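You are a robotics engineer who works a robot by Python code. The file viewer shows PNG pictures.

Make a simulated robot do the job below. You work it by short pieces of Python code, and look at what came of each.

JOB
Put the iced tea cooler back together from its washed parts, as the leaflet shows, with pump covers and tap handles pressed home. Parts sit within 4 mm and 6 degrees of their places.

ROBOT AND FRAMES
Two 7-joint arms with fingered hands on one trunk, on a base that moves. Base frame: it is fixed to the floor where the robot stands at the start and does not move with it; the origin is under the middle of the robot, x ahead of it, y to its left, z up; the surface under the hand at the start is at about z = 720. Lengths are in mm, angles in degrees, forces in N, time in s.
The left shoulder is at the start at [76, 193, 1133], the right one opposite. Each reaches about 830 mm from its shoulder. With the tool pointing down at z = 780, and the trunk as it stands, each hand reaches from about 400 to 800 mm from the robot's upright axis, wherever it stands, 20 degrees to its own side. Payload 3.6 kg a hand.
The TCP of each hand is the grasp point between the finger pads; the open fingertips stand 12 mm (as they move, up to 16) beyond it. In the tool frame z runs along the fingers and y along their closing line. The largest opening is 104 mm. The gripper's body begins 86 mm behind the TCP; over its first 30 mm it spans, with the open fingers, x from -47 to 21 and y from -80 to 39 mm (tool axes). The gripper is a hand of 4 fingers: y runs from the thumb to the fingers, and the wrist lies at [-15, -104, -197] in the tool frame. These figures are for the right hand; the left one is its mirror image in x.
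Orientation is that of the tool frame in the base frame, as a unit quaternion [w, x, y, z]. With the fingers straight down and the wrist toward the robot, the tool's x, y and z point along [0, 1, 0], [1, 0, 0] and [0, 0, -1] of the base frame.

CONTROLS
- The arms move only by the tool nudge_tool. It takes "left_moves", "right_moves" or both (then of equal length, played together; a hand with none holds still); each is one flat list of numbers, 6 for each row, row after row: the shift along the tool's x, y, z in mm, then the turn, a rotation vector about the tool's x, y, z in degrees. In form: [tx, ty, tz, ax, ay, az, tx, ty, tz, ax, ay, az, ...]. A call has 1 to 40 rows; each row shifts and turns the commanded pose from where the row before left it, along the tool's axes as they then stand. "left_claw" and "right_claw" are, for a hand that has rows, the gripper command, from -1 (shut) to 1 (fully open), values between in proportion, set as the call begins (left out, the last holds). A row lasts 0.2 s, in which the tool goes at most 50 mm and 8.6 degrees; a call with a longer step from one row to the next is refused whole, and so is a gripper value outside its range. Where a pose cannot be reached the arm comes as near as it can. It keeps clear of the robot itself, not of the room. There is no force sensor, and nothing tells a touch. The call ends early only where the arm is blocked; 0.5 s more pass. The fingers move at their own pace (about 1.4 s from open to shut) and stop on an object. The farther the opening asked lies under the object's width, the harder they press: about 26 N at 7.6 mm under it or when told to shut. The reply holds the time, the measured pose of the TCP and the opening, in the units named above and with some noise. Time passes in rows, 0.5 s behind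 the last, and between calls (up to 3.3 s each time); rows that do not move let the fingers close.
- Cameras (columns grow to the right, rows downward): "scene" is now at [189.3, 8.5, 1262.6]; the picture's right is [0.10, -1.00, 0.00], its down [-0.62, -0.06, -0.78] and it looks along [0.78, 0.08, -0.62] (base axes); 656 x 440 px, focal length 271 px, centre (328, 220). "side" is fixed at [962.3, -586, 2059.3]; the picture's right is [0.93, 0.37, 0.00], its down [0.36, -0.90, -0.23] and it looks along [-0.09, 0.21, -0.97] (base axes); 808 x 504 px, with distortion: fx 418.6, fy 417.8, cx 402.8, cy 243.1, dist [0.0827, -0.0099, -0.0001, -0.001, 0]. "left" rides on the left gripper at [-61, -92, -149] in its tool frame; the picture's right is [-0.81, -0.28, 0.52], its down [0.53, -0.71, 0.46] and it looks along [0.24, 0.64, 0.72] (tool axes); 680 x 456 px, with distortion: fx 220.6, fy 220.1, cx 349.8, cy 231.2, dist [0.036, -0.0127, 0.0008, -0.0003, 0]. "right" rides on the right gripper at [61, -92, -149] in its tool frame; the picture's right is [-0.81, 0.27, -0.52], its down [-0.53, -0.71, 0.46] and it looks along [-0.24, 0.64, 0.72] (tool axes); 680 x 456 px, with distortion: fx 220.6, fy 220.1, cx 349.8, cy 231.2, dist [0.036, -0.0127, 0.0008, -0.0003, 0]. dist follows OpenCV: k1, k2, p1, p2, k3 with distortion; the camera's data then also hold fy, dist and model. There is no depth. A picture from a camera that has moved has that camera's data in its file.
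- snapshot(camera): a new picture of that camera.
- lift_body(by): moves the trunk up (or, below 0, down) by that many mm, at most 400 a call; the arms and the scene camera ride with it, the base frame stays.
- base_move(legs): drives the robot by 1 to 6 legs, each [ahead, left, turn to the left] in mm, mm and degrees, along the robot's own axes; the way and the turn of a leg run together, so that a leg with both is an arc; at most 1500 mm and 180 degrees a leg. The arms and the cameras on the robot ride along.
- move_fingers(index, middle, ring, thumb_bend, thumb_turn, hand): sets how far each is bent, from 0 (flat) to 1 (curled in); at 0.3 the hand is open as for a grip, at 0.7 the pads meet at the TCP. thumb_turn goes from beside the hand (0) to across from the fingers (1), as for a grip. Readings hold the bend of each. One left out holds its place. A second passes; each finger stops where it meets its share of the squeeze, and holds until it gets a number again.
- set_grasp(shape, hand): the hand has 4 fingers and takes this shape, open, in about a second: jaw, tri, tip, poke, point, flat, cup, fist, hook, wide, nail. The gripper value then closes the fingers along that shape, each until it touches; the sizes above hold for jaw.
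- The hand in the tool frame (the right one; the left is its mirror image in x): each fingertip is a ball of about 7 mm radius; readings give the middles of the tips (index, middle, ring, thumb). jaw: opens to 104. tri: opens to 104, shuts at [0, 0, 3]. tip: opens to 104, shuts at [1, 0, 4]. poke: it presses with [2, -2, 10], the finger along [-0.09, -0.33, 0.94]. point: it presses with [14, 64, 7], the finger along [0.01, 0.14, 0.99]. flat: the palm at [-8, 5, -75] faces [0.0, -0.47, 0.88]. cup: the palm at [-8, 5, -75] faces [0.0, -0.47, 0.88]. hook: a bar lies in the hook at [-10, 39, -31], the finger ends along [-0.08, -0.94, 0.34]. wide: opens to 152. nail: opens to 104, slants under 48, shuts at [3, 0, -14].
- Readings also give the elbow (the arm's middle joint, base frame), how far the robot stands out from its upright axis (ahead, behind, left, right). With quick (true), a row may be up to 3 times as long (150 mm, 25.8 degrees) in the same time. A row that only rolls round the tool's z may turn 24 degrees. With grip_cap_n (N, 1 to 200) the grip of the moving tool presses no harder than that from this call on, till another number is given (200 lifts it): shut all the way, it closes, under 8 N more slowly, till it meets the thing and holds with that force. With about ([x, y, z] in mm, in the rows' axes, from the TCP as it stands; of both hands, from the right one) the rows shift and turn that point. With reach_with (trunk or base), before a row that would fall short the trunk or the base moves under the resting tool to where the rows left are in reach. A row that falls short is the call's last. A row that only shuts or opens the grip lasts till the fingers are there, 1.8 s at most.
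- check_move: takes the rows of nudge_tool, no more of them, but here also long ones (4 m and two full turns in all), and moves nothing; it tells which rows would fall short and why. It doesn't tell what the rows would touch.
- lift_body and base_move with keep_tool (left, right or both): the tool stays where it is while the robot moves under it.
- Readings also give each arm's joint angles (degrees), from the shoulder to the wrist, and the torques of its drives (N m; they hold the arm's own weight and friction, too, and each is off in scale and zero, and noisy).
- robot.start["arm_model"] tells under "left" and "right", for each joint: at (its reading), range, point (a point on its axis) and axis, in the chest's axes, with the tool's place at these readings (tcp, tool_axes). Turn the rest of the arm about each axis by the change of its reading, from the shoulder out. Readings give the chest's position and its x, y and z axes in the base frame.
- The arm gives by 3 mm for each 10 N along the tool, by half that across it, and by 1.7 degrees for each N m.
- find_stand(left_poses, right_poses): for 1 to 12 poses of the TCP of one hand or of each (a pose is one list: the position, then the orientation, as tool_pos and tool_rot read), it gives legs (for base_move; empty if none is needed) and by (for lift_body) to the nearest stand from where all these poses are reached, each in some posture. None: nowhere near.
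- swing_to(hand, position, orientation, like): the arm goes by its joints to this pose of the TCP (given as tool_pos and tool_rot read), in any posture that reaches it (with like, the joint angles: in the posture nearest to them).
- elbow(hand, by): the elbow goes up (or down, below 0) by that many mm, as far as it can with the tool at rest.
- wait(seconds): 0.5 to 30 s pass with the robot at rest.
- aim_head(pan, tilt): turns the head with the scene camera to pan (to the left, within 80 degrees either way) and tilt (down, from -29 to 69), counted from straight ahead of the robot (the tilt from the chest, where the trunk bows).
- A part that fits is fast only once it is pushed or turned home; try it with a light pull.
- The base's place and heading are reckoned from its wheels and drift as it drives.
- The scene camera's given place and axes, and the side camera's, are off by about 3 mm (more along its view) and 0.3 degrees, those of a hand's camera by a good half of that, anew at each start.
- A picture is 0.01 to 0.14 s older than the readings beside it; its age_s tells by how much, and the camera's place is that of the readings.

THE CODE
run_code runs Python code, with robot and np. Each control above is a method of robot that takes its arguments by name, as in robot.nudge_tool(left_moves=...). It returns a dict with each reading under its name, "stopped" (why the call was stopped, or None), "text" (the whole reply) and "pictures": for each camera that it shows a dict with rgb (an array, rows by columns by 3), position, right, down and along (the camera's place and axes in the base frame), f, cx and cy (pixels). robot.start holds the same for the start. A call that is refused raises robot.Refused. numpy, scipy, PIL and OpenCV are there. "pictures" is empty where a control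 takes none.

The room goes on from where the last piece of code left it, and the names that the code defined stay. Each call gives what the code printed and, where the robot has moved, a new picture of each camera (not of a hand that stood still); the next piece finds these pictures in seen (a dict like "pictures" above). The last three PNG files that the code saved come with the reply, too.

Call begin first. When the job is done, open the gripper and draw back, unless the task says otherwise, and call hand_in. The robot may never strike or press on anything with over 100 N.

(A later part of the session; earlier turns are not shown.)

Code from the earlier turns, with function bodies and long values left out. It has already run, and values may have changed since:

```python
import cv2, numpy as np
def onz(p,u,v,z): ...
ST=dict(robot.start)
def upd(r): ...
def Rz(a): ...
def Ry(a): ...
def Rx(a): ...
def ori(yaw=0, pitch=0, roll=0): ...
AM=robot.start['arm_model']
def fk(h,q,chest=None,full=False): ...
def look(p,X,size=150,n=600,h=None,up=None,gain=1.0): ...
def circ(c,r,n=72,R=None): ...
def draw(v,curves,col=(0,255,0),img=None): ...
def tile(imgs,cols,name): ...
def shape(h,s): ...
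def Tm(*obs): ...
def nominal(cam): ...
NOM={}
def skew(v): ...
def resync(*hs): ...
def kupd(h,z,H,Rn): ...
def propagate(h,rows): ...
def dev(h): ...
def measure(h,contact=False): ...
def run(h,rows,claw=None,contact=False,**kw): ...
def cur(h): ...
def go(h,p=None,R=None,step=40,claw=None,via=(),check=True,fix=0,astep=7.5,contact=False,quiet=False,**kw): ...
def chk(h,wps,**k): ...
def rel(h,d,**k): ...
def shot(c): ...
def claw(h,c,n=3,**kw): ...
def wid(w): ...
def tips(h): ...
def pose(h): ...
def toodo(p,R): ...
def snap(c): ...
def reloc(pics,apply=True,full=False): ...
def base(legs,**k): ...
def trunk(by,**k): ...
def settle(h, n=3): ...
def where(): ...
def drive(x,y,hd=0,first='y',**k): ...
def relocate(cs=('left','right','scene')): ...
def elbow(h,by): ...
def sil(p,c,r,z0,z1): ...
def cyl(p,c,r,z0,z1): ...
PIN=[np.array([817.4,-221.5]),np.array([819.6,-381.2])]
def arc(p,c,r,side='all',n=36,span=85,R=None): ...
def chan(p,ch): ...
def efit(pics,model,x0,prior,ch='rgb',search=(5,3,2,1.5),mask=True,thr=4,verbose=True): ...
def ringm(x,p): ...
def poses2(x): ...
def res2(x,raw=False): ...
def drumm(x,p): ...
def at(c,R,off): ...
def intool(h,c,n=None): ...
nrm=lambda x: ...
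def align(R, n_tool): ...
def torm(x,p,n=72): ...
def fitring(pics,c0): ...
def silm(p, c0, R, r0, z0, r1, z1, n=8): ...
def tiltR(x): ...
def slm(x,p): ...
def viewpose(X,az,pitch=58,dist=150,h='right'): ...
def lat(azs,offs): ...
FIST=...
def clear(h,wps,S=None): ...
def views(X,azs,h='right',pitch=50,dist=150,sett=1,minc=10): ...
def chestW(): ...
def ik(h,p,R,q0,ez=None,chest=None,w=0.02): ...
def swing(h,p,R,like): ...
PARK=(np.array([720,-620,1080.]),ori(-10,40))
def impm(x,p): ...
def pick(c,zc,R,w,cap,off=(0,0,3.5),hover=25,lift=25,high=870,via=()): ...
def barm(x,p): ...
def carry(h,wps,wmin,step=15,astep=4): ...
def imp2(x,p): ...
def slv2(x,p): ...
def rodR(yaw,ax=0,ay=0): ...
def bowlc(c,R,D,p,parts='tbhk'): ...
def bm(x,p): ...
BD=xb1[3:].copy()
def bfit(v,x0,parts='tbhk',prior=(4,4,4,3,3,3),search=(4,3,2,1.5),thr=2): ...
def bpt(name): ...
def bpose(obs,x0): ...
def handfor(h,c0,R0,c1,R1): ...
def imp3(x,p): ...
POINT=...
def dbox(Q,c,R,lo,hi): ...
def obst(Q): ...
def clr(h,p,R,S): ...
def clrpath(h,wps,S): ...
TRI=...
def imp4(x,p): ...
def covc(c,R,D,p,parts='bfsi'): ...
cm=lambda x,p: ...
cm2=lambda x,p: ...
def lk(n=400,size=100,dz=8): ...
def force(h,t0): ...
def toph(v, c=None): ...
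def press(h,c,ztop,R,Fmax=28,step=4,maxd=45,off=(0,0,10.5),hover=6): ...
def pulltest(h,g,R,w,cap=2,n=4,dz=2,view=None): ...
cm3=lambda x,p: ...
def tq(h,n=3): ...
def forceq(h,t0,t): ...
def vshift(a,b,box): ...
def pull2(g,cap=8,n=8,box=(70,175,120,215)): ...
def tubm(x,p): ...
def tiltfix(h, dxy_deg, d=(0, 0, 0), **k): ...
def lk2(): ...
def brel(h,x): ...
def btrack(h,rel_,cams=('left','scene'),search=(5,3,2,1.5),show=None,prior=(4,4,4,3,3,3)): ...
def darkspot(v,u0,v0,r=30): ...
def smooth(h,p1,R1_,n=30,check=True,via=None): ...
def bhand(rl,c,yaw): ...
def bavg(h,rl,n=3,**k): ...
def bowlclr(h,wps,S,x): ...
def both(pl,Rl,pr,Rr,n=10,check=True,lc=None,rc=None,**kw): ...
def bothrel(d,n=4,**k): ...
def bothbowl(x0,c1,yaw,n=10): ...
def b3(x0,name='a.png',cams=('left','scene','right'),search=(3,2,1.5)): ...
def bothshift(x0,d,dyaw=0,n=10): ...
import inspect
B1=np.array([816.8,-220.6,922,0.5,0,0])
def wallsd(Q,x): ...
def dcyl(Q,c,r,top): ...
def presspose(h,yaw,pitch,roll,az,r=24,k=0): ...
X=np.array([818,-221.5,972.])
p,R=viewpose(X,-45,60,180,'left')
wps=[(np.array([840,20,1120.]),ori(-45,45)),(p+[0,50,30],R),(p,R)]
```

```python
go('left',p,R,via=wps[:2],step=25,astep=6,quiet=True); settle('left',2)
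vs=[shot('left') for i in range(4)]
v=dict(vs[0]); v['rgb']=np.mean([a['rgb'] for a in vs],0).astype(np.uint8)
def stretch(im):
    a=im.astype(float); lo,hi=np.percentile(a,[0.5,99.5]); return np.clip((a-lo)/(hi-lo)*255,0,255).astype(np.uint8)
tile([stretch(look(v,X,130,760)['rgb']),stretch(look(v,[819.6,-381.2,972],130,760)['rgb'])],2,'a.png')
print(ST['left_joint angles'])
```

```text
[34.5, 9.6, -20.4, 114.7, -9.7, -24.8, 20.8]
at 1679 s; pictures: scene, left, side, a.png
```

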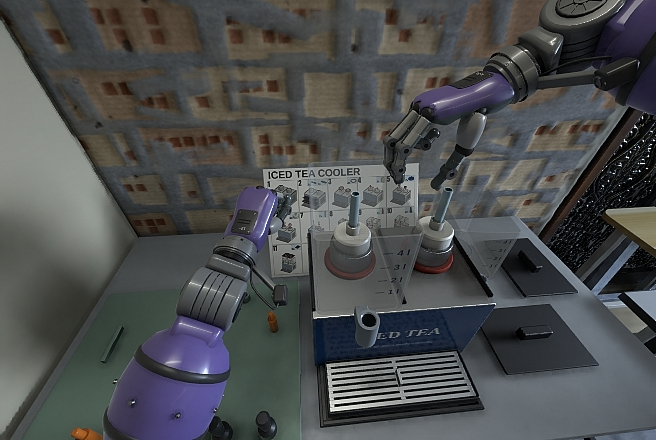

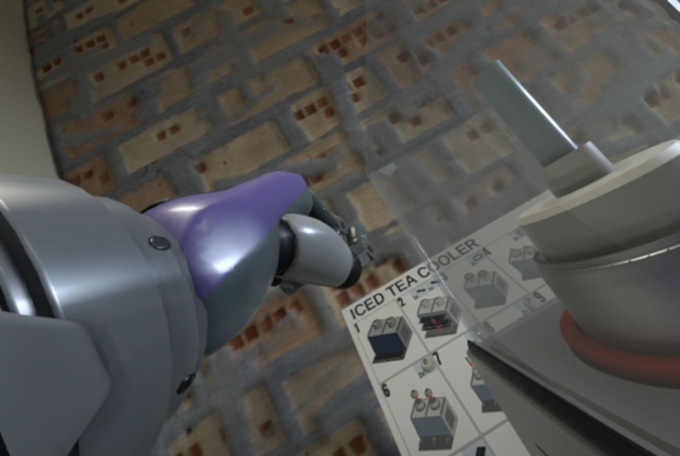

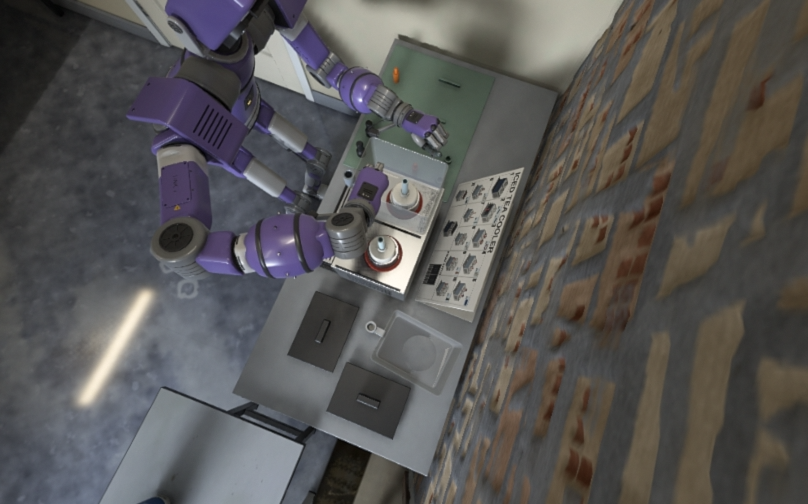

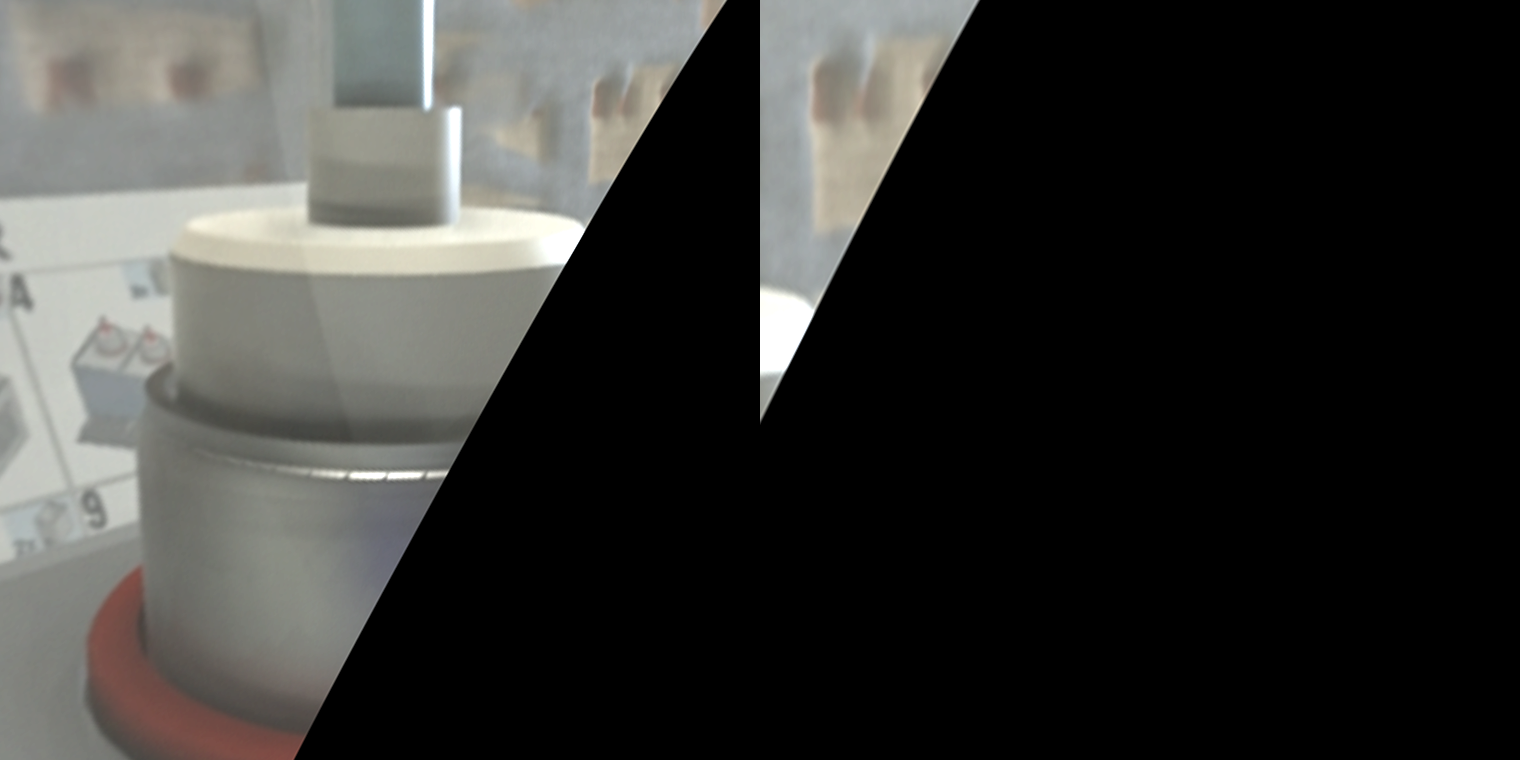

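```python
go('left',wps[0][0],wps[0][1],via=[wps[1]],step=30,astep=6,quiet=True)
for h in('left','right'):
    q=np.array(ST[h+'_joint angles']); P_,T_,pts,axs=fk(h,q,chestW(),True); print(h,q); print(np.round(pts)); print(AM[h]['range'])
print(ST['trunk travel left (down, up)'],ST['chest position'],ST['chest axes'],ST['stands out'],where(),chestW())
```

```text
left [ 75.5  69.7 -48.2 114.3 100.1 -18.3 -19.6]
[[ 348.  -13. 1209.]
 [ 348.   55. 1209.]
 [ 373.  143. 1189.]
 [ 459.  341. 1144.]
 [ 549.  305. 1154.]
 [ 699.  184. 1186.]
 [ 738.  145. 1178.]]
[[-66.0, 170.0], [-23.0, 147.0], [-147.0, 147.0], [2.0, 144.0], [-164.0, 164.0], [-115.0, 115.0], [-172.0, 172.0]]
right [-38.1 124.5  69.1  89.8 153.7 -70.7 -63.8]
[[ 348. -262. 1209.]
 [ 349. -330. 1209.]
 [ 396. -407. 1234.]
 [ 531. -571. 1292.]
 [ 624. -547. 1303.]
 [ 790. -443. 1311.]
 [ 786. -400. 1278.]]
[[-66.0, 170.0], [-23.0, 147.0], [-147.0, 147.0], [2.0, 144.0], [-164.0, 164.0], [-115.0, 115.0], [-172.0, 172.0]]
[-440.0, 96.0] [328.7, -137.5, 1217.7] [[0.9105, 0.0079, -0.4133], [-0.0087, 1.0, 0.0], [0.4133, 0.0036, 0.9106]] [576.0, 260.0, 552.0, 506.0] (np.float64(288.22436897337286), np.float64(-140.17643400040225), np.float64(-0.04627985699517323)) (array([ 329.94, -137.52, 1217.7 ]), array([[ 0.91, -0.  ,  0.41],
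       [ 0.  ,  1.  ,  0.  ],
       [-0.41, -0.  ,  0.91]]))
at 1681 s; pictures: scene, left, side
```

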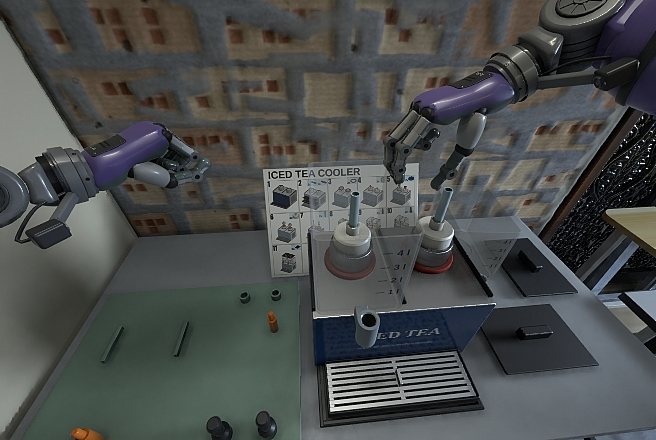

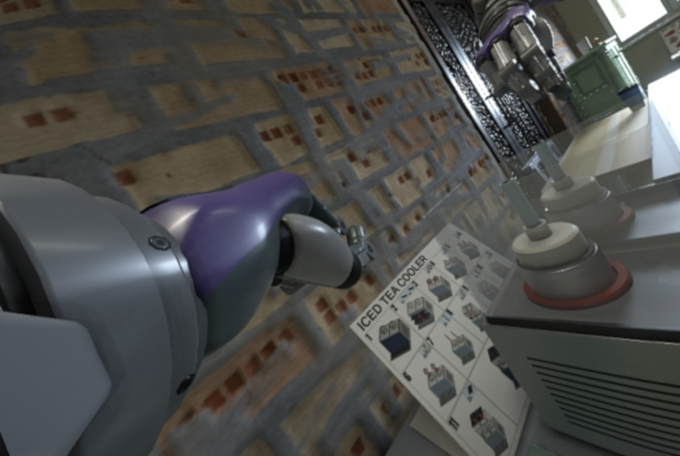

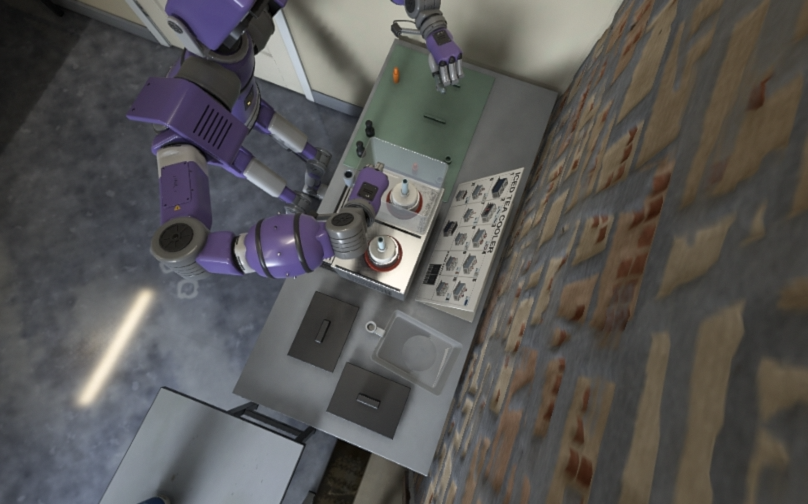

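```python
sd=shot('side'); 
x0=np.array([1005,-600,720.5,-3,0,0])
tile([draw(look(sd,[990,-600,800],400,800,up=[1,0,0]),bowlc(x0[:3],rodR(*x0[3:]),BD,sd))],1,'a.png')
def chest_at(bx,by,dz=0):
    c,C=chestW(); w=where(); return c+np.array([bx-w[0],by-w[1],dz]),C
def grL(c,yaw,yl=35,pitch=15,lean=0,depth=28): 
    return np.array(c,float)+Rz(yaw)@[-119,yl,177-depth],Rz(yaw)@Rx(-lean)@ori(0,pitch)
def grR(c,yaw,xr=45,pitch=15,lean=0,depth=28):
    return np.array(c,float)+Rz(yaw)@[xr,-72,177-depth],Rz(yaw)@Ry(-lean)@ori(90,pitch)
qL0=np.array([62,64,-11,95,84,-75,-18.]); qR0=np.array([-38.1,124.5,69.1,89.8,153.7,-70.7,-63.8])
print(grL([0,0,0],0,lean=20)[1]@[15,-104,-197],grR([0,0,0],0,lean=20)[1]@[-15,-104,-197])
W=[('A',[1005,-600,720.5],(360,-540)),('B',[1005,-600,1105],(360,-540)),('C',[820,-382,1105],(190,-330)),('D',[820,-382,922],(190,-330))]
for lean in(0,15):
  for n,c,b in W:
    q,e,el=ik('left',*grL(c,0,lean=lean),qL0,chest=chest_at(*b)); print('L',lean,n,e,np.round(q),np.round(el))
for lean in(0,15,30):
  for n,c,b in W:
    q,e,el=ik('right',*grR(c,0,lean=lean),qR0,chest=chest_at(*b)); print('R',lean,n,e,np.round(q),np.round(el))
```

```text
[-151.44   69.97  148.39] [ -41.78 -151.44  158.65]
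L 0 A 0.0 [ 50.   6. -49. 104. -16. -82.  49.] [ 571. -331.  936.]
L 0 B 0.0 [ 119.   10.  -55.  100.   44. -114.   65.] [ 728. -313. 1251.]
L 0 C 0.0 [ 121.   13.  -57.  104.   48. -114.   69.] [ 554.  -87. 1263.]
L 0 D 0.0 [  79.    7.  -49.  118.    7. -114.   52.] [ 514. -119. 1042.]
L 15 A 0.0 [ 40.   4. -36. 108. -11. -70.  46.] [ 525. -340.  915.]
L 15 B 0.0 [ 107.    9.  -41.  106.   36. -114.   66.] [ 731. -316. 1192.]
L 15 C 0.0 [ 109.   12.  -44.  110.   41. -114.   71.] [ 559.  -86. 1203.]
L 15 D 0.0 [  70.    8.  -40.  123.    9. -106.   56.] [ 489. -107. 1009.]
R 0 A 93.2 [ -65.  146.   59.   58.  163.  -45. -100.] [ 694. -883. 1197.]
R 0 B 83.3 [-47. 146.  90.  47. 143. -76. -69.] [ 682. -879. 1295.]
R 0 C 74.1 [-47. 146.  90.  49. 144. -77. -68.] [ 512. -670. 1297.]
R 0 D 50.8 [-64. 146.  90.  50. 141. -70. -79.] [ 526. -669. 1219.]
R 15 A 70.7 [ -65.  146.   59.   61.  163.  -39. -110.] [ 694. -883. 1197.]
R 15 B 54.1 [-47. 146.  90.  49. 141. -71. -79.] [ 681. -880. 1298.]
R 15 C 45.0 [-46. 146.  90.  50. 141. -72. -78.] [ 510. -670. 1300.]
R 15 D 20.9 [-64. 146.  90.  52. 140. -65. -89.] [ 526. -669. 1219.]
R 30 A 59.2 [ -65.  146.   58.   64.  163.  -31. -119.] [ 694. -883. 1197.]
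R 30 B 24.1 [-47. 146.  90.  50. 140. -66. -89.] [ 681. -880. 1298.]
R 30 C 15.1 [-46. 146.  90.  52. 140. -67. -87.] [ 510. -670. 1301.]
R 30 D 0.0 [ -59.  143.   79.   58.  150.  -53. -104.] [ 517. -682. 1234.]
at 1681 s; pictures: a.png
```

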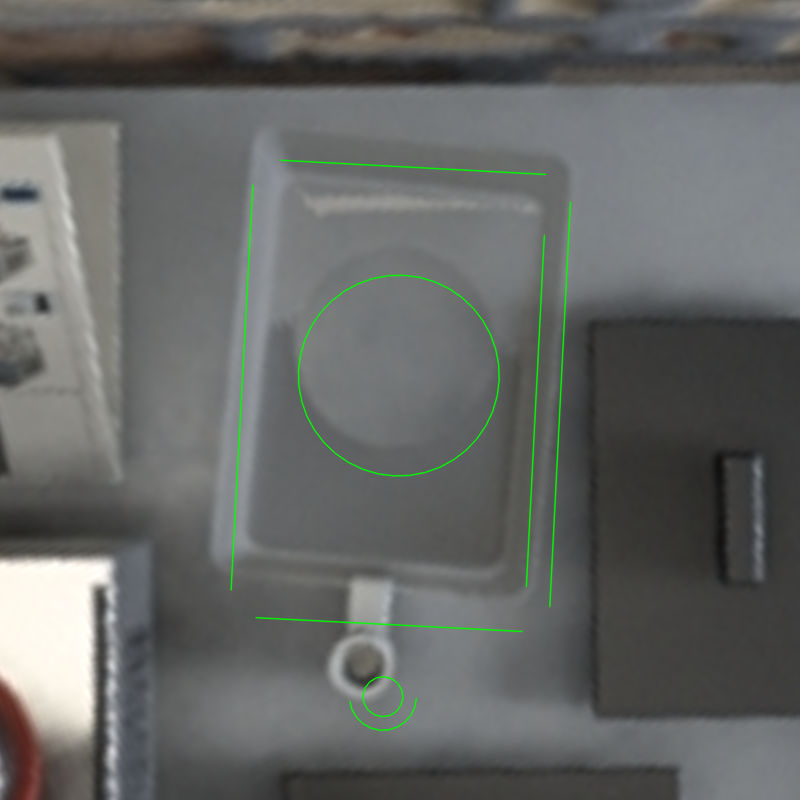

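```python
xB2,m=bfit([sd],np.array([1020,-598,720.5,-7,0,0]),prior=(6,6,0.2,3,0.05,0.05))
def grB(c,yaw,yr=-41,pitch=15,lean=0,depth=28):
    return np.array(c,float)+Rz(yaw)@[89,yr,177-depth],Rz(yaw)@Rx(lean)@ori(0,pitch)
qR0=np.array([-62,64,11,95,-84,-75,18.])*np.array([1,1,1,1,1,1,1]); print(robot.start['right_joint angles'],robot.start['left_joint angles'])
W=[('A',[1020,-598,720.5],-7,(360,-570,0)),('B',[1020,-598,1105],-7,(340,-570,90)),('C',[820,-382,1105],0,(145,-370,90)),('D',[820,-382,922],0,(145,-370,90))]
for lean in(0,15):
  for n,c,yw,b in W:
    q,e,el=ik('left',*grL(c,yw,yl=38,lean=lean,pitch=18),qL0,chest=chest_at(*b)); print('L',lean,n,e,np.round(q),np.round(el))
qR0=np.array(robot.start['right_joint angles'])
for lean in(0,15,30):
  for n,c,yw,b in W:
    q,e,el=ik('right',*grB(c,yw,lean=lean,pitch=18),qR0,chest=chest_at(*b)); print('R',lean,n,e,np.round(q),np.round(el))
```

```text
fit [1020.41 -596.73  720.5    -5.41   -0.01   -0.  ] n [123] med [0.36]
[90.4, 47.3, -46.6, 115.5, -131.6, 93.7, -130.3] [74.2, 30.9, -9.7, 118.0, 35.2, -115.1, 24.1]
L 0 A 0.0 [ 44.  11. -37. 108.  -9. -70.  35.] [ 544. -333.  925.]
L 0 B 0.0 [  92.   14.  -40.  110.   24. -106.   43.] [ 692. -319. 1201.]
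L 0 C 0.0 [  92.   12.  -42.  112.   19. -112.   48.] [ 499. -130. 1203.]
L 0 D 0.0 [ 62.  12. -43. 114.  -3. -92.  44.] [ 409. -126. 1067.]
L 15 A 0.0 [ 37.   7. -25. 108.   2. -61.  30.] [ 514. -347.  912.]
L 15 B 0.0 [  86.   16.  -33.  113.   29. -100.   49.] [ 679. -305. 1176.]
L 15 C 0.0 [  86.   14.  -34.  116.   22. -106.   55.] [ 486. -117. 1174.]
L 15 D 0.0 [ 54.  12. -33. 117.   2. -84.  46.] [ 377. -126. 1043.]
R 0 A 0.0 [  91.   13.  -80.   52. -163.   48. -108.] [ 707. -801. 1090.]
R 0 B 0.0 [ 113.   10.  -58.   52. -149.   72. -137.] [ 713. -787. 1306.]
R 0 C 0.0 [ 113.    8.  -57.   51. -146.   68. -143.] [ 518. -579. 1306.]
R 0 D 0.0 [  95.   10.  -62.   54. -157.   54. -133.] [ 503. -590. 1207.]
R 15 A 0.0 [  85.   18.  -70.   56. -163.   39. -106.] [ 691. -827. 1067.]
R 15 B 0.0 [ 108.   15.  -52.   59. -145.   68. -131.] [ 708. -816. 1282.]
R 15 C 0.0 [ 108.   12.  -51.   55. -141.   64. -138.] [ 515. -604. 1285.]
R 15 D 0.0 [  90.   14.  -55.   57. -151.   48. -132.] [ 494. -612. 1189.]
R 30 A 0.0 [  73.   16.  -46.   56. -160.   31. -120.] [ 665. -824. 1024.]
R 30 B 0.0 [ 102.   18.  -45.   64. -142.   62. -125.] [ 701. -838. 1255.]
R 30 C 0.0 [ 103.   16.  -44.   59. -136.   59. -134.] [ 510. -624. 1260.]
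R 30 D 0.0 [  86.   16.  -47.   57. -142.   40. -133.] [ 483. -625. 1169.]
at 1681 s; pictures: none, as the robot has not moved
```

```python
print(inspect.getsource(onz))
for uv in[(165,387),(303,447),(100,500)]: print(onz(sd,*uv,750))
print('wheel',onz(sd,300,205,60),onz(sd,320,165,60),onz(sd,185,285,0))
from scipy.optimize import minimize
for b in[(300,-450,0),(300,-560,0),(340,-560,0)]:
  ch=chest_at(*b); out=[]
  for yaw in(35,45,55):
    for pitch in(-15,-10,-5):
      for roll in(-15,-10,-5):
        for az in(50,65,80,95):
            p,R,d=presspose('left',yaw,pitch,roll,az,25)
            if min(d[:2])>8:
                q,e,el=ik('left',p,R,qL0,chest=ch); out.append((round(min(d[:2]),1),yaw,pitch,roll,az,np.round(d,1),e,np.round(q),np.round(el)))
  print(b); [print(o) for o in out]
```

```text
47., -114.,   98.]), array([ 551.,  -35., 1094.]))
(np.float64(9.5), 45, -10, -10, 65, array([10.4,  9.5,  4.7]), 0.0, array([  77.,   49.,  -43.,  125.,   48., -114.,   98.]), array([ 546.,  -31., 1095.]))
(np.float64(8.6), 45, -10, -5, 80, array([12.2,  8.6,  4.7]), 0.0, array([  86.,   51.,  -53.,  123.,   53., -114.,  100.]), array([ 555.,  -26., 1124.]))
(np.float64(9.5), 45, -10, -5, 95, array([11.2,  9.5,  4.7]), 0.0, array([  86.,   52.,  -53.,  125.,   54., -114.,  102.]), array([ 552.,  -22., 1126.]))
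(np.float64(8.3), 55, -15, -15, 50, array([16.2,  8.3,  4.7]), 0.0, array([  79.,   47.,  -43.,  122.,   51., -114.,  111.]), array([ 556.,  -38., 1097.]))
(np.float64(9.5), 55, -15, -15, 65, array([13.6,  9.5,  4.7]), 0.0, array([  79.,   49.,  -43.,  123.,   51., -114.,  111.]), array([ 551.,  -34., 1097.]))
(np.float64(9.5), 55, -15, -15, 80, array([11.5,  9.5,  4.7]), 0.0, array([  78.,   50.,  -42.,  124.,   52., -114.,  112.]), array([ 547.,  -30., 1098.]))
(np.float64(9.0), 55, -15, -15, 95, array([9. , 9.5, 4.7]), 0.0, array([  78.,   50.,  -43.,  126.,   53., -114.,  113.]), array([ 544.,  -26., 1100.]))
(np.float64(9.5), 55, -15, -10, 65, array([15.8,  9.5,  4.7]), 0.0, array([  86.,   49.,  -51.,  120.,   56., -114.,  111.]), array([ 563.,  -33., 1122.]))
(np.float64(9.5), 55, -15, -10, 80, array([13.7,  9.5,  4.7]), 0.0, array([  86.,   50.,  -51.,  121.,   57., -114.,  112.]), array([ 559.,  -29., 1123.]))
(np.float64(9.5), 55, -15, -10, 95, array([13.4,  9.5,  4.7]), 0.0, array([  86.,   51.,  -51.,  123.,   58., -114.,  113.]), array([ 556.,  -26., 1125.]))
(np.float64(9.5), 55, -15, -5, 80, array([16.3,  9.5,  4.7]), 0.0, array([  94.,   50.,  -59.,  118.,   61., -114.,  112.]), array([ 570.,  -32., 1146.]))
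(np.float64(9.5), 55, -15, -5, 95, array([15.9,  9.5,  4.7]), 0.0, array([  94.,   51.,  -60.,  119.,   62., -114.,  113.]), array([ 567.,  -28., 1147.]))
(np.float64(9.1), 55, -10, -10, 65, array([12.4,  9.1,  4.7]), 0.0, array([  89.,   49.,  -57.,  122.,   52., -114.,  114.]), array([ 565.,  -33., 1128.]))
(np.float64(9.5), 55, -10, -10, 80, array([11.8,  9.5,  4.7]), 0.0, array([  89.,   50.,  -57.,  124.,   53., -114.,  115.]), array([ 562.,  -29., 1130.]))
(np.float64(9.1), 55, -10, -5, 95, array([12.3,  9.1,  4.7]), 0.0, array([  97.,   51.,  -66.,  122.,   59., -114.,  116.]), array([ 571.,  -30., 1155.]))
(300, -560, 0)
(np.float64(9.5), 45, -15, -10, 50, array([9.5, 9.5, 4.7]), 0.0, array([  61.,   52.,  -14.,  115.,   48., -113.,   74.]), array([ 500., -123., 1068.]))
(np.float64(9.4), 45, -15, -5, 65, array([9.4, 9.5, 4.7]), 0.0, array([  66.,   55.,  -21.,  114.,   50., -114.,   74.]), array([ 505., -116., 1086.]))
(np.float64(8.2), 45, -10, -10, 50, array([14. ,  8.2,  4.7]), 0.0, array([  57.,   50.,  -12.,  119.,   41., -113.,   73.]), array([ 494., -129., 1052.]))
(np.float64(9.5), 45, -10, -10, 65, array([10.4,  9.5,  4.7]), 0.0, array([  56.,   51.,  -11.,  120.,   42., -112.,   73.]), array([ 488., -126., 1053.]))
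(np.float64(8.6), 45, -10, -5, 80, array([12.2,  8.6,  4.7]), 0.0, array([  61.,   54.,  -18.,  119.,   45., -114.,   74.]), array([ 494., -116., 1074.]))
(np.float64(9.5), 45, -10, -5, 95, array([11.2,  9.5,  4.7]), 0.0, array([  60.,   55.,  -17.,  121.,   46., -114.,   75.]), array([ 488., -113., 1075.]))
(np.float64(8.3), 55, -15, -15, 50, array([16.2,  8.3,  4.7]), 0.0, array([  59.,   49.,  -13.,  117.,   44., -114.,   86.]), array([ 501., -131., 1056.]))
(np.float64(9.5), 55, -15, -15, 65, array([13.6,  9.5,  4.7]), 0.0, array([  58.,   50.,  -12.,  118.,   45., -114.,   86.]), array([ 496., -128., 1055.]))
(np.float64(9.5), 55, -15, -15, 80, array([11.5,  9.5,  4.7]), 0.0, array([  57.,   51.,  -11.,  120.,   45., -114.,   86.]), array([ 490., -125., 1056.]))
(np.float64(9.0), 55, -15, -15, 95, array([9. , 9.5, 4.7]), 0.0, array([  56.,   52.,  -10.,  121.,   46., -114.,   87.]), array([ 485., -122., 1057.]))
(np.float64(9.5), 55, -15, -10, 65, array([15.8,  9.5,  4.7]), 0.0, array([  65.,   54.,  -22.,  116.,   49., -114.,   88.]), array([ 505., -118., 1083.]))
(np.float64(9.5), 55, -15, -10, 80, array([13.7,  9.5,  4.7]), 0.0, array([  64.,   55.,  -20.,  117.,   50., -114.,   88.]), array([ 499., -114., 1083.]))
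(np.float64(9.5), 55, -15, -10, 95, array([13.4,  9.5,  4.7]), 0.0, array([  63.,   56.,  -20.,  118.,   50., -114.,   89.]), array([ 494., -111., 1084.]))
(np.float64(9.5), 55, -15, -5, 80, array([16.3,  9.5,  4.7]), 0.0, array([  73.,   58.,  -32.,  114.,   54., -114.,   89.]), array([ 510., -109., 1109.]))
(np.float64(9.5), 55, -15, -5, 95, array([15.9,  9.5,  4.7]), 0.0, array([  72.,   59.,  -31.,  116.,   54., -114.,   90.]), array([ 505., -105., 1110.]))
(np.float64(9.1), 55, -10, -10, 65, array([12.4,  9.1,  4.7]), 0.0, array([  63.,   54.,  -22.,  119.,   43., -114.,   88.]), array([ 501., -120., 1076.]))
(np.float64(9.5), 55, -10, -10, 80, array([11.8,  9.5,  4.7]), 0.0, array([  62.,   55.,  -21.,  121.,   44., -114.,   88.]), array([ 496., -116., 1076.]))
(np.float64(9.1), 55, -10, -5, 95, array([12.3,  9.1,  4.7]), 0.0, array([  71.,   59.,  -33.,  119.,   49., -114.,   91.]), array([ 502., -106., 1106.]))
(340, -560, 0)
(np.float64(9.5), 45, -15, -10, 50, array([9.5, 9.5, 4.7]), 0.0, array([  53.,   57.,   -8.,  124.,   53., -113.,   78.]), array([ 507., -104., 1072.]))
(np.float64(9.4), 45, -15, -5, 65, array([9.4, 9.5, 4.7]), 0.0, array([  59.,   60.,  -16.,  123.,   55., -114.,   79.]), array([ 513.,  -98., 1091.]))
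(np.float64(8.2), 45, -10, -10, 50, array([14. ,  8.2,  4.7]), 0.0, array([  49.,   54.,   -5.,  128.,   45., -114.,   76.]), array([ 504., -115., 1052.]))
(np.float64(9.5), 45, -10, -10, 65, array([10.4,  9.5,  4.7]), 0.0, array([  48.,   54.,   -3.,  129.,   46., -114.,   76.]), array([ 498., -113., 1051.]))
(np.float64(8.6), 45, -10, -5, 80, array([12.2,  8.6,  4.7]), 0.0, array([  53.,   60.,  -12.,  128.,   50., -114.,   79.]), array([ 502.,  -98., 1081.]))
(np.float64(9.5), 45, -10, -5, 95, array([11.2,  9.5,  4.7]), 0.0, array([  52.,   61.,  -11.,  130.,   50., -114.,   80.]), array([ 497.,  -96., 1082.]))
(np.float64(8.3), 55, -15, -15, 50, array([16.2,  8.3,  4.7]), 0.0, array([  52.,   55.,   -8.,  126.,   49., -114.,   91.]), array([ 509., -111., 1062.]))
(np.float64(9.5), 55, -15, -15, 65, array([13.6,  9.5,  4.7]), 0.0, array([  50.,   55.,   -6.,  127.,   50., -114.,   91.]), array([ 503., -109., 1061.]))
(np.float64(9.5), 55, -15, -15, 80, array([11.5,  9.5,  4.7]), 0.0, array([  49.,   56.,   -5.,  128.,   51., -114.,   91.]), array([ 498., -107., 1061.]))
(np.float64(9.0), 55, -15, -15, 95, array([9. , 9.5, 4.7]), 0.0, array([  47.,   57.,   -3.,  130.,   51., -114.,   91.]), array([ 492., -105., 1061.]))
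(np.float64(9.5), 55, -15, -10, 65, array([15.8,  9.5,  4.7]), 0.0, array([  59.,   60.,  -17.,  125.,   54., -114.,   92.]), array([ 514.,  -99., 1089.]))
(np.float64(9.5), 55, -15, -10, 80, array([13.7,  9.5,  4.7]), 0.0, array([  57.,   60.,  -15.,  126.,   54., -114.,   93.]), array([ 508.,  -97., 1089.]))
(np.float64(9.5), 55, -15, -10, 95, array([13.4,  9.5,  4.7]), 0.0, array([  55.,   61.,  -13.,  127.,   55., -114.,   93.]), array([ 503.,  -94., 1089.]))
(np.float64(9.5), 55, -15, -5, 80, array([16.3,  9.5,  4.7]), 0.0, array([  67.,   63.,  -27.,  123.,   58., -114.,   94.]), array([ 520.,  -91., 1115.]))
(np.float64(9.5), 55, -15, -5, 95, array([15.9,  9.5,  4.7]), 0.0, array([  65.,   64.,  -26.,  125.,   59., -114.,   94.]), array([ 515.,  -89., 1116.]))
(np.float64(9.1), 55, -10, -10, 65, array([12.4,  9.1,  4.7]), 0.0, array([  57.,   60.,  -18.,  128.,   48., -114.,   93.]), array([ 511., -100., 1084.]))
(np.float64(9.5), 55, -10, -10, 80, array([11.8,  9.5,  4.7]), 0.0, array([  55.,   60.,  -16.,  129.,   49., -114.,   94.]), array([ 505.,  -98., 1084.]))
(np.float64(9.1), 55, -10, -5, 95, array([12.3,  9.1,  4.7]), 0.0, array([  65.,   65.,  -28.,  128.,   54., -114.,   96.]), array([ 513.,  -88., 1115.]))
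at 1681 s; pictures: none, as the robot has not moved
```

```python
for uv in[(165,387),(303,447),(100,500)]: print(onz(sd,*uv,750))
print('wheel',onz(sd,300,205,60),onz(sd,320,165,60),onz(sd,185,285,0))
p,R,d=presspose('left',50,-14,-9,75,25); print(p,d)
for b in[(200,-450,90),(200,-560,90),(140,-500,90),(250,-560,90)]:
    for dz in(0,110):
        q,e,el=ik('left',p+[0,0,dz],R,qL0,chest=chest_at(*b)); print(b,dz,e,np.round(q),np.round(el))
```

```text
[ 371.11 -952.33  750.  ]
[ 807.36 -955.6   750.  ]
[  362.37 -1255.16   750.  ]
wheel [ 239.11 -159.87   60.  ] [242.87  72.63  60.  ] [-116.26 -722.64    0.  ]
[ 773.02 -236.44 1018.36] [np.float64(10.823728653868116), np.float64(9.500000000000043), np.float64(4.700000000000042)]
(200, -450, 90) 0 0.0 [  67.   26.  -28.   95.   21. -107.   76.] [ 471. -129. 1105.]
(200, -450, 90) 110 0.0 [  87.   35.  -41.   96.   42. -114.   86.] [ 507.  -92. 1197.]
(200, -560, 90) 0 0.0 [ 65.  38. -22.  91.  30. -99.  68.] [ 442. -179. 1125.]
(200, -560, 90) 110 0.0 [  79.   40.  -24.   92.   36. -112.   68.] [ 475. -172. 1179.]
(140, -500, 90) 0 0.0 [ 76.  27. -30.  75.  25. -96.  69.] [ 437. -174. 1143.]
(140, -500, 90) 110 0.0 [  88.   28.  -32.   76.   30. -108.   68.] [ 463. -170. 1198.]
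(250, -560, 90) 0 0.0 [  55.   42.  -17.  104.   32. -103.   71.] [ 454. -160. 1111.]
(250, -560, 90) 110 0.0 [  74.   48.  -24.  105.   44. -114.   75.] [ 490. -139. 1178.]
at 1681 s; pictures: none, as the robot has not moved
```

```python
trunk(90)
print(cur('left')[0],cur('right')[0])
drive(150,-540,0,first='x')
print(cur('left')[0],cur('right')[0],ST['left_elbow'],ST['right_elbow'])
upd(robot.aim_head(pan=0,tilt=35))
```

```text
trunk None [276.4, -138.4, 1310.9] [-530.0, 6.0]
[ 841.31   21.09 1208.2 ] [ 758.52 -292.42 1238.8 ]
base None [150.6, -550.7, 0.5]
[ 700.06 -384.06 1210.2 ] [ 619.36 -698.48 1240.1 ] [312.6, -117.4, 1167.6] [382.3, -944.8, 1394.2]
at 1688 s; pictures: scene, right, left, side
```

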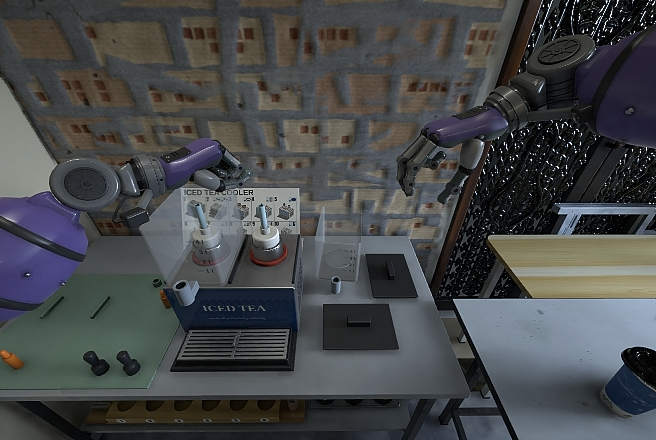

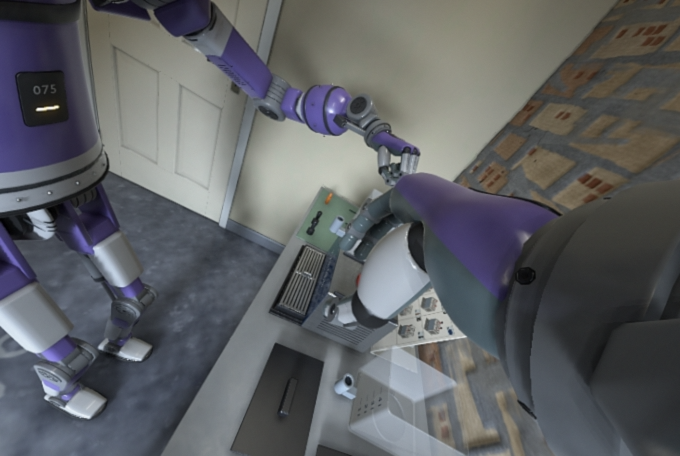

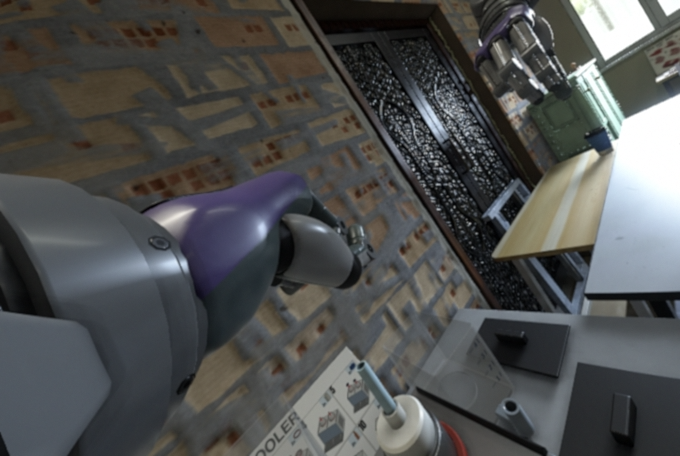

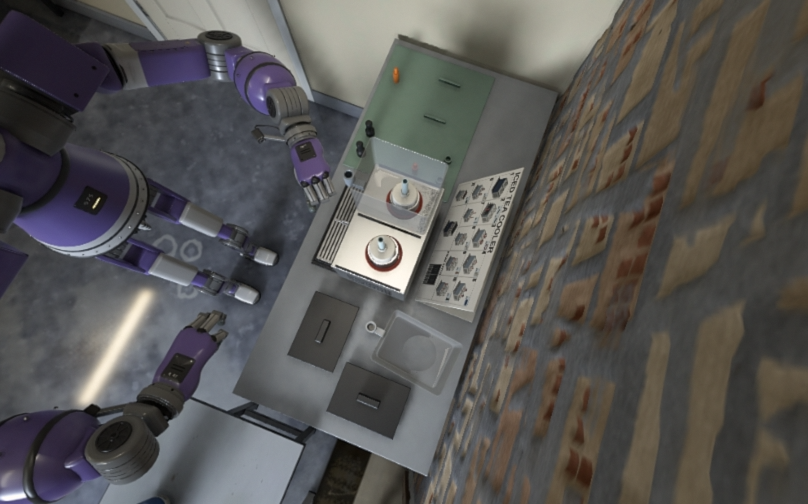

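```python
pR,RR=np.array([720,-800,1220.]),ori(5,35)
q,e,el=ik('right',pR,RR,np.array([70,25,-30,100,15,-80,40.])); print(q,e,el)
swing('right',pR,RR,q)
relocate()
```

```text
[ 47.78  47.5  -18.19 114.49  31.44 -63.58  29.89] 0.0 [ 322.23 -960.12 1157.32]
swing None [61.9, 61.5, -41.7, 114.3, 32.7, -54.4, 47.1] [312.9, -1000.3, 1227.0]
left 1992; right 5854; scene 2709; reloc [ 1.93 -6.75  0.   -0.   -0.   -0.33] med px 0.52 0.14
where [ 149.3  -552.49   -0.17]
at 1697 s; pictures: scene, right, side
```

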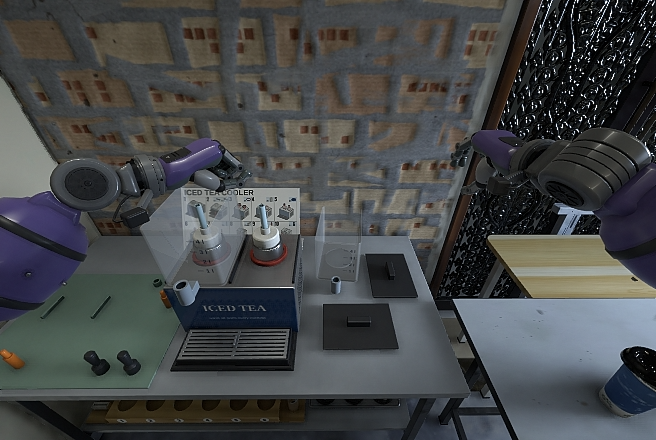

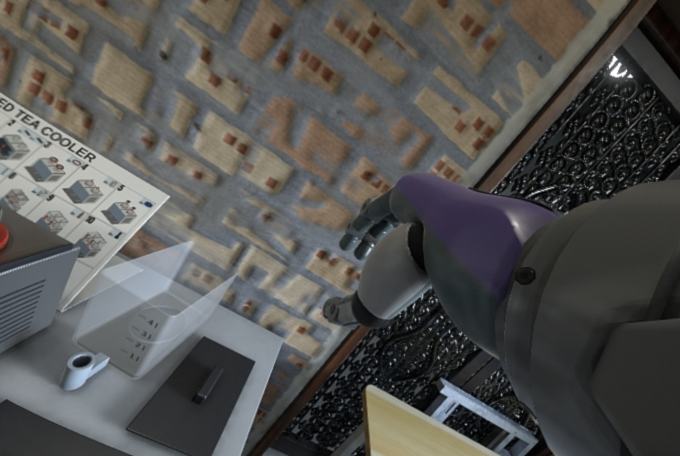

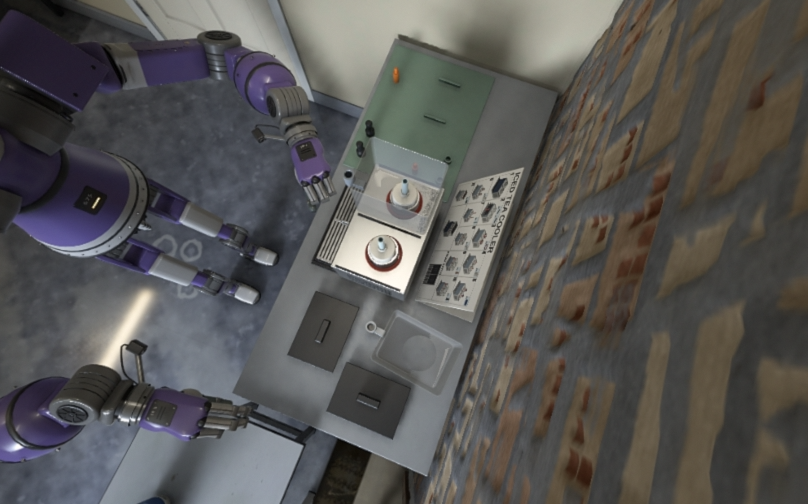

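```python
shape('left','point'); shape('right','fist')
print(ST['left_fingertips'])
pp,Rp,d=presspose('left',50,-14,-9,75,25)
wl=[(np.array([740,-300,1200.]),ori(0,15)),(pp+[0,0,125],Rp)]
print(chk('left',wl), bowlclr('left',wl,POINT,B1), clear('left',wl,POINT))
Xc=np.array([818,-221.5,1020.])
for az,pt,ds in[(60,55,400),(70,55,380),(55,60,420)]:
    p,R=viewpose(Xc,az,pt,ds,'right'); print(p,p+R@NOM['right'][0],ik('right',p,R,np.array(ST['right_joint angles'])),clear('right',[(p,R)]))
```

```text
[[-14.4, 61.6, 0.0], [9.7, -6.8, -57.5], [24.8, -10.3, -61.8], [-17.9, 30.5, -26.9]]
every row is in reach
left fingertips at the last pose, as now bent (base frame): [[820.0, -189.0, 1130.0], [761.0, -210.0, 1199.0], [747.0, -203.0, 1201.0], [805.0, -207.0, 1164.0]] 23.0 38.57252408878008
[ 811.29 -513.84 1141.2 ] [ 629.16 -548.58 1151.75] (array([ 55.63,  15.71, -45.13,  79.4 ,   4.53, -16.42,  36.31]), 0.0, array([ 397.87, -805.95, 1114.27])) 126.97828236935032
[ 868.62 -492.81 1134.61] [ 695.28 -558.66 1145.16] (array([ 77.14,  11.36, -72.43,  45.2 ,  18.91,  11.24,  46.98]), 0.0, array([ 452.57, -775.42, 1202.27])) 109.93347508709444
[ 769.6  -532.73 1132.57] [ 585.17 -554.01 1127.83] (array([ 41.08,  13.87, -34.9 ,  92.  ,  -9.33, -17.67,  37.11]), 0.0, array([ 345.19, -800.07, 1061.49])) 149.15389956068415
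at 1700 s; pictures: scene, right, left, side
```

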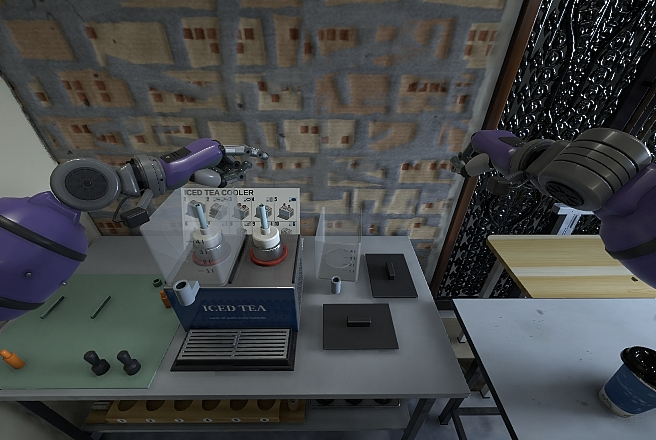

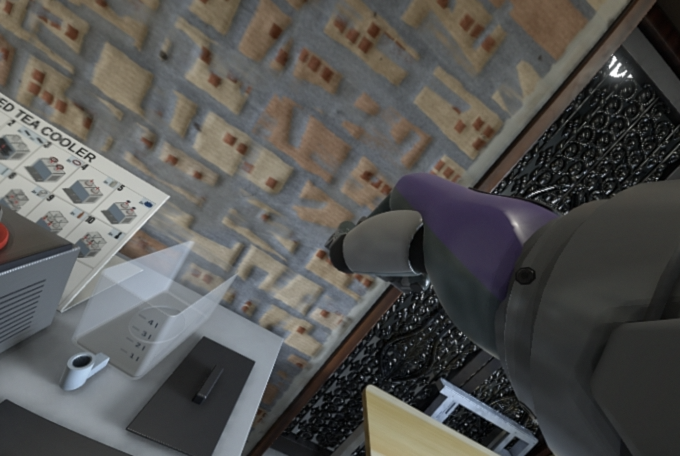

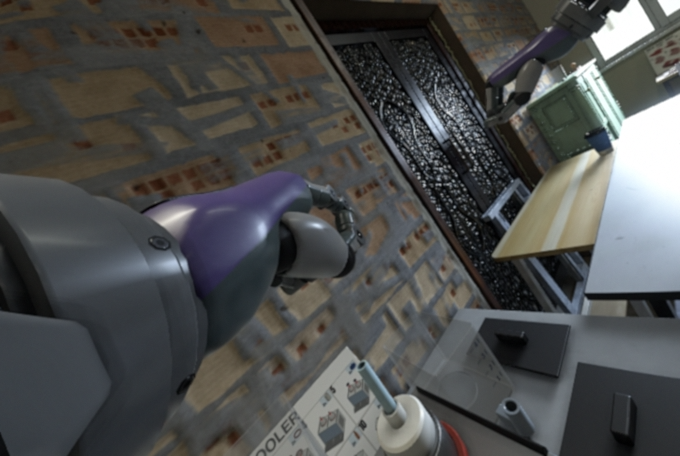

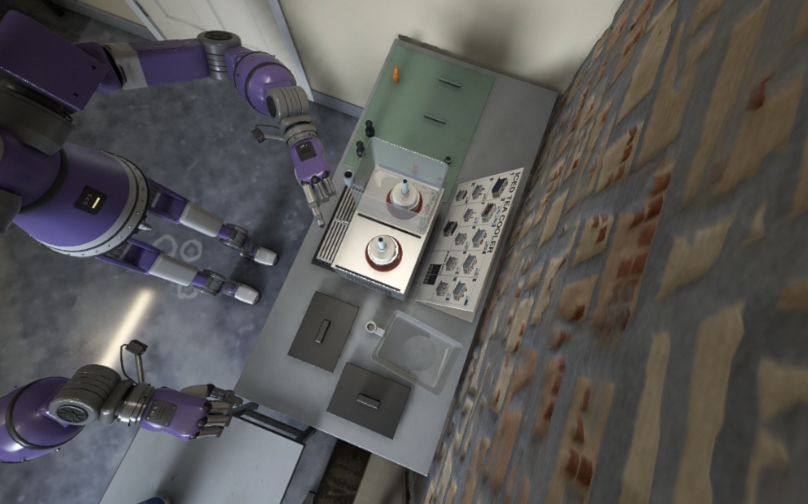

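```python
POINT=np.vstack([POINT,[[17.9,30.5,-26.9,9],[14,12,-28,12]]]); POINT[0,:3]=[14.4,61.6,0]
def cost(v):
    p,R,d=presspose('left',*v,r=25)
    m=min(d[0],d[1])
    for dz in(20,40,60,80):
        S=POINT.copy(); S[:,0]*=-1; Q=p+[0,0,dz]+S[:,:3]@R.T
        m=min(m,(wallsd(Q,B1)-S[:,3]).min(),(dcyl(Q,PIN[0],7.5,1083)-S[:,3]).min())
    return -m
out=[]
for yaw in range(-100,71,10):
  for pitch in(-20,-12,-5,5):
    for roll in(-20,-12,-5,5,12,20):
      for az in range(0,360,20):
        p,R,d=presspose('left',yaw,pitch,roll,az,25)
        if min(d[:2])>7: out.append((round(-cost([yaw,pitch,roll,az]),1),yaw,pitch,roll,az,np.round(d,1)))
out.sort(key=lambda t:-t[0]); print(len(out))
for o in out[:25]:
    p,R,d=presspose('left',*o[1:5],25); q,e,el=ik('left',p,R,qL0); print(o,e,np.round(q))
```

```text
8
(np.float64(9.5), 50, -20, -5, 140, array([12.8,  9.5,  4.7])) 0.0 [ 71.  28. -37.  54.  35. -91.  60.]
(np.float64(9.5), 50, -20, -5, 160, array([9.5, 9.5, 4.7])) 0.0 [ 70.  29. -37.  57.  34. -92.  61.]
(np.float64(9.5), 50, -12, -5, 120, array([9.9, 9.5, 4.7])) 0.0 [ 66.  29. -36.  61.  26. -89.  63.]
(np.float64(9.5), 60, -20, -5, 140, array([12.3,  9.5,  4.7])) 0.0 [ 73.  26. -38.  51.  32. -92.  70.]
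(np.float64(8.5), 60, -20, -12, 120, array([10.6,  8.5,  4.7])) 0.0 [ 68.  28. -33.  57.  31. -89.  73.]
(np.float64(8.3), 40, -20, -5, 160, array([10.2,  8.3,  4.7])) 0.0 [ 69.  31. -37.  57.  38. -90.  50.]
(np.float64(7.4), 60, -12, -5, 120, array([8.5, 7.4, 4.7])) 0.0 [ 69.  26. -38.  57.  23. -91.  72.]
(np.float64(7.3), 50, -20, -5, 120, array([7.3, 8.6, 4.7])) 0.0 [ 73.  28. -38.  50.  35. -89.  58.]
at 1700 s; pictures: none, as the robot has not moved
```

```python
pp,Rp,d=presspose('left',52,-19,-5,140,24.5); print(pp,d,-cost([52,-19,-5,140]))
wl=[(np.array([740,-300,1200.]),ori(0,15)),(pp+[0,0,125],Rp)]
print(bowlclr('left',wl,POINT,B1), clear('left',wl,POINT))
go('left',*wl[1],via=wl[:1],step=25,astep=6,fix=1); print(ST['left_joint angles'],ST['left_elbow'])
p,R=viewpose(Xc,55,60,420,'right')
go('right',p+[0,-20,-20],R,step=30,astep=6); settle('left',2)
vs=[shot(c) for c in('left','scene','right')]
def tipsW(h):
    p,R=cur(h); return p+np.array(ST[h+'_fingertips'])@R.T
T=tipsW('left'); print(T)
tile([draw(look(v,[810,-221,1060],260,530,gain=1.3),[circ(T[0],7,n=16),circ(np.array([*PIN[0],1083]),7.5,n=16),circ(np.array([*PIN[0],998]),32.7,n=30),circ(T[0]*[1,1,0]+[0,0,998],3,n=8)]) for v in vs],3,'a.png')
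```

```text
[ 751.22 -243.14 1023.87] [np.float64(12.923891090562122), np.float64(8.999999999999972), np.float64(4.199999999999971)] 9.499999999999968
22.999999999999773 38.44620544242531
go left est [ 750.77 -242.78 1148.93] meas-est [-0.59  0.47  0.07] [ 0.02 -0.18 -0.01] w 96.1
[83.5, 28.5, -37.6, 55.5, 35.4, -103.4, 60.3] [433.8, -217.8, 1258.1]
!! deviation [-2.61 -4.2  -0.66] [-0.09  0.04 -0.29]
go right est [ 769.6  -552.73 1112.57] meas-est [-2.61 -4.2  -0.66] [-0.09  0.04 -0.29] w 96.1
[[ 798.32 -205.1  1130.44]
 [ 746.53 -223.91 1204.8 ]
 [ 732.94 -216.25 1208.7 ]
 [ 786.47 -221.96 1166.18]]
at 1710 s; pictures: scene, right, left, side, a.png
```

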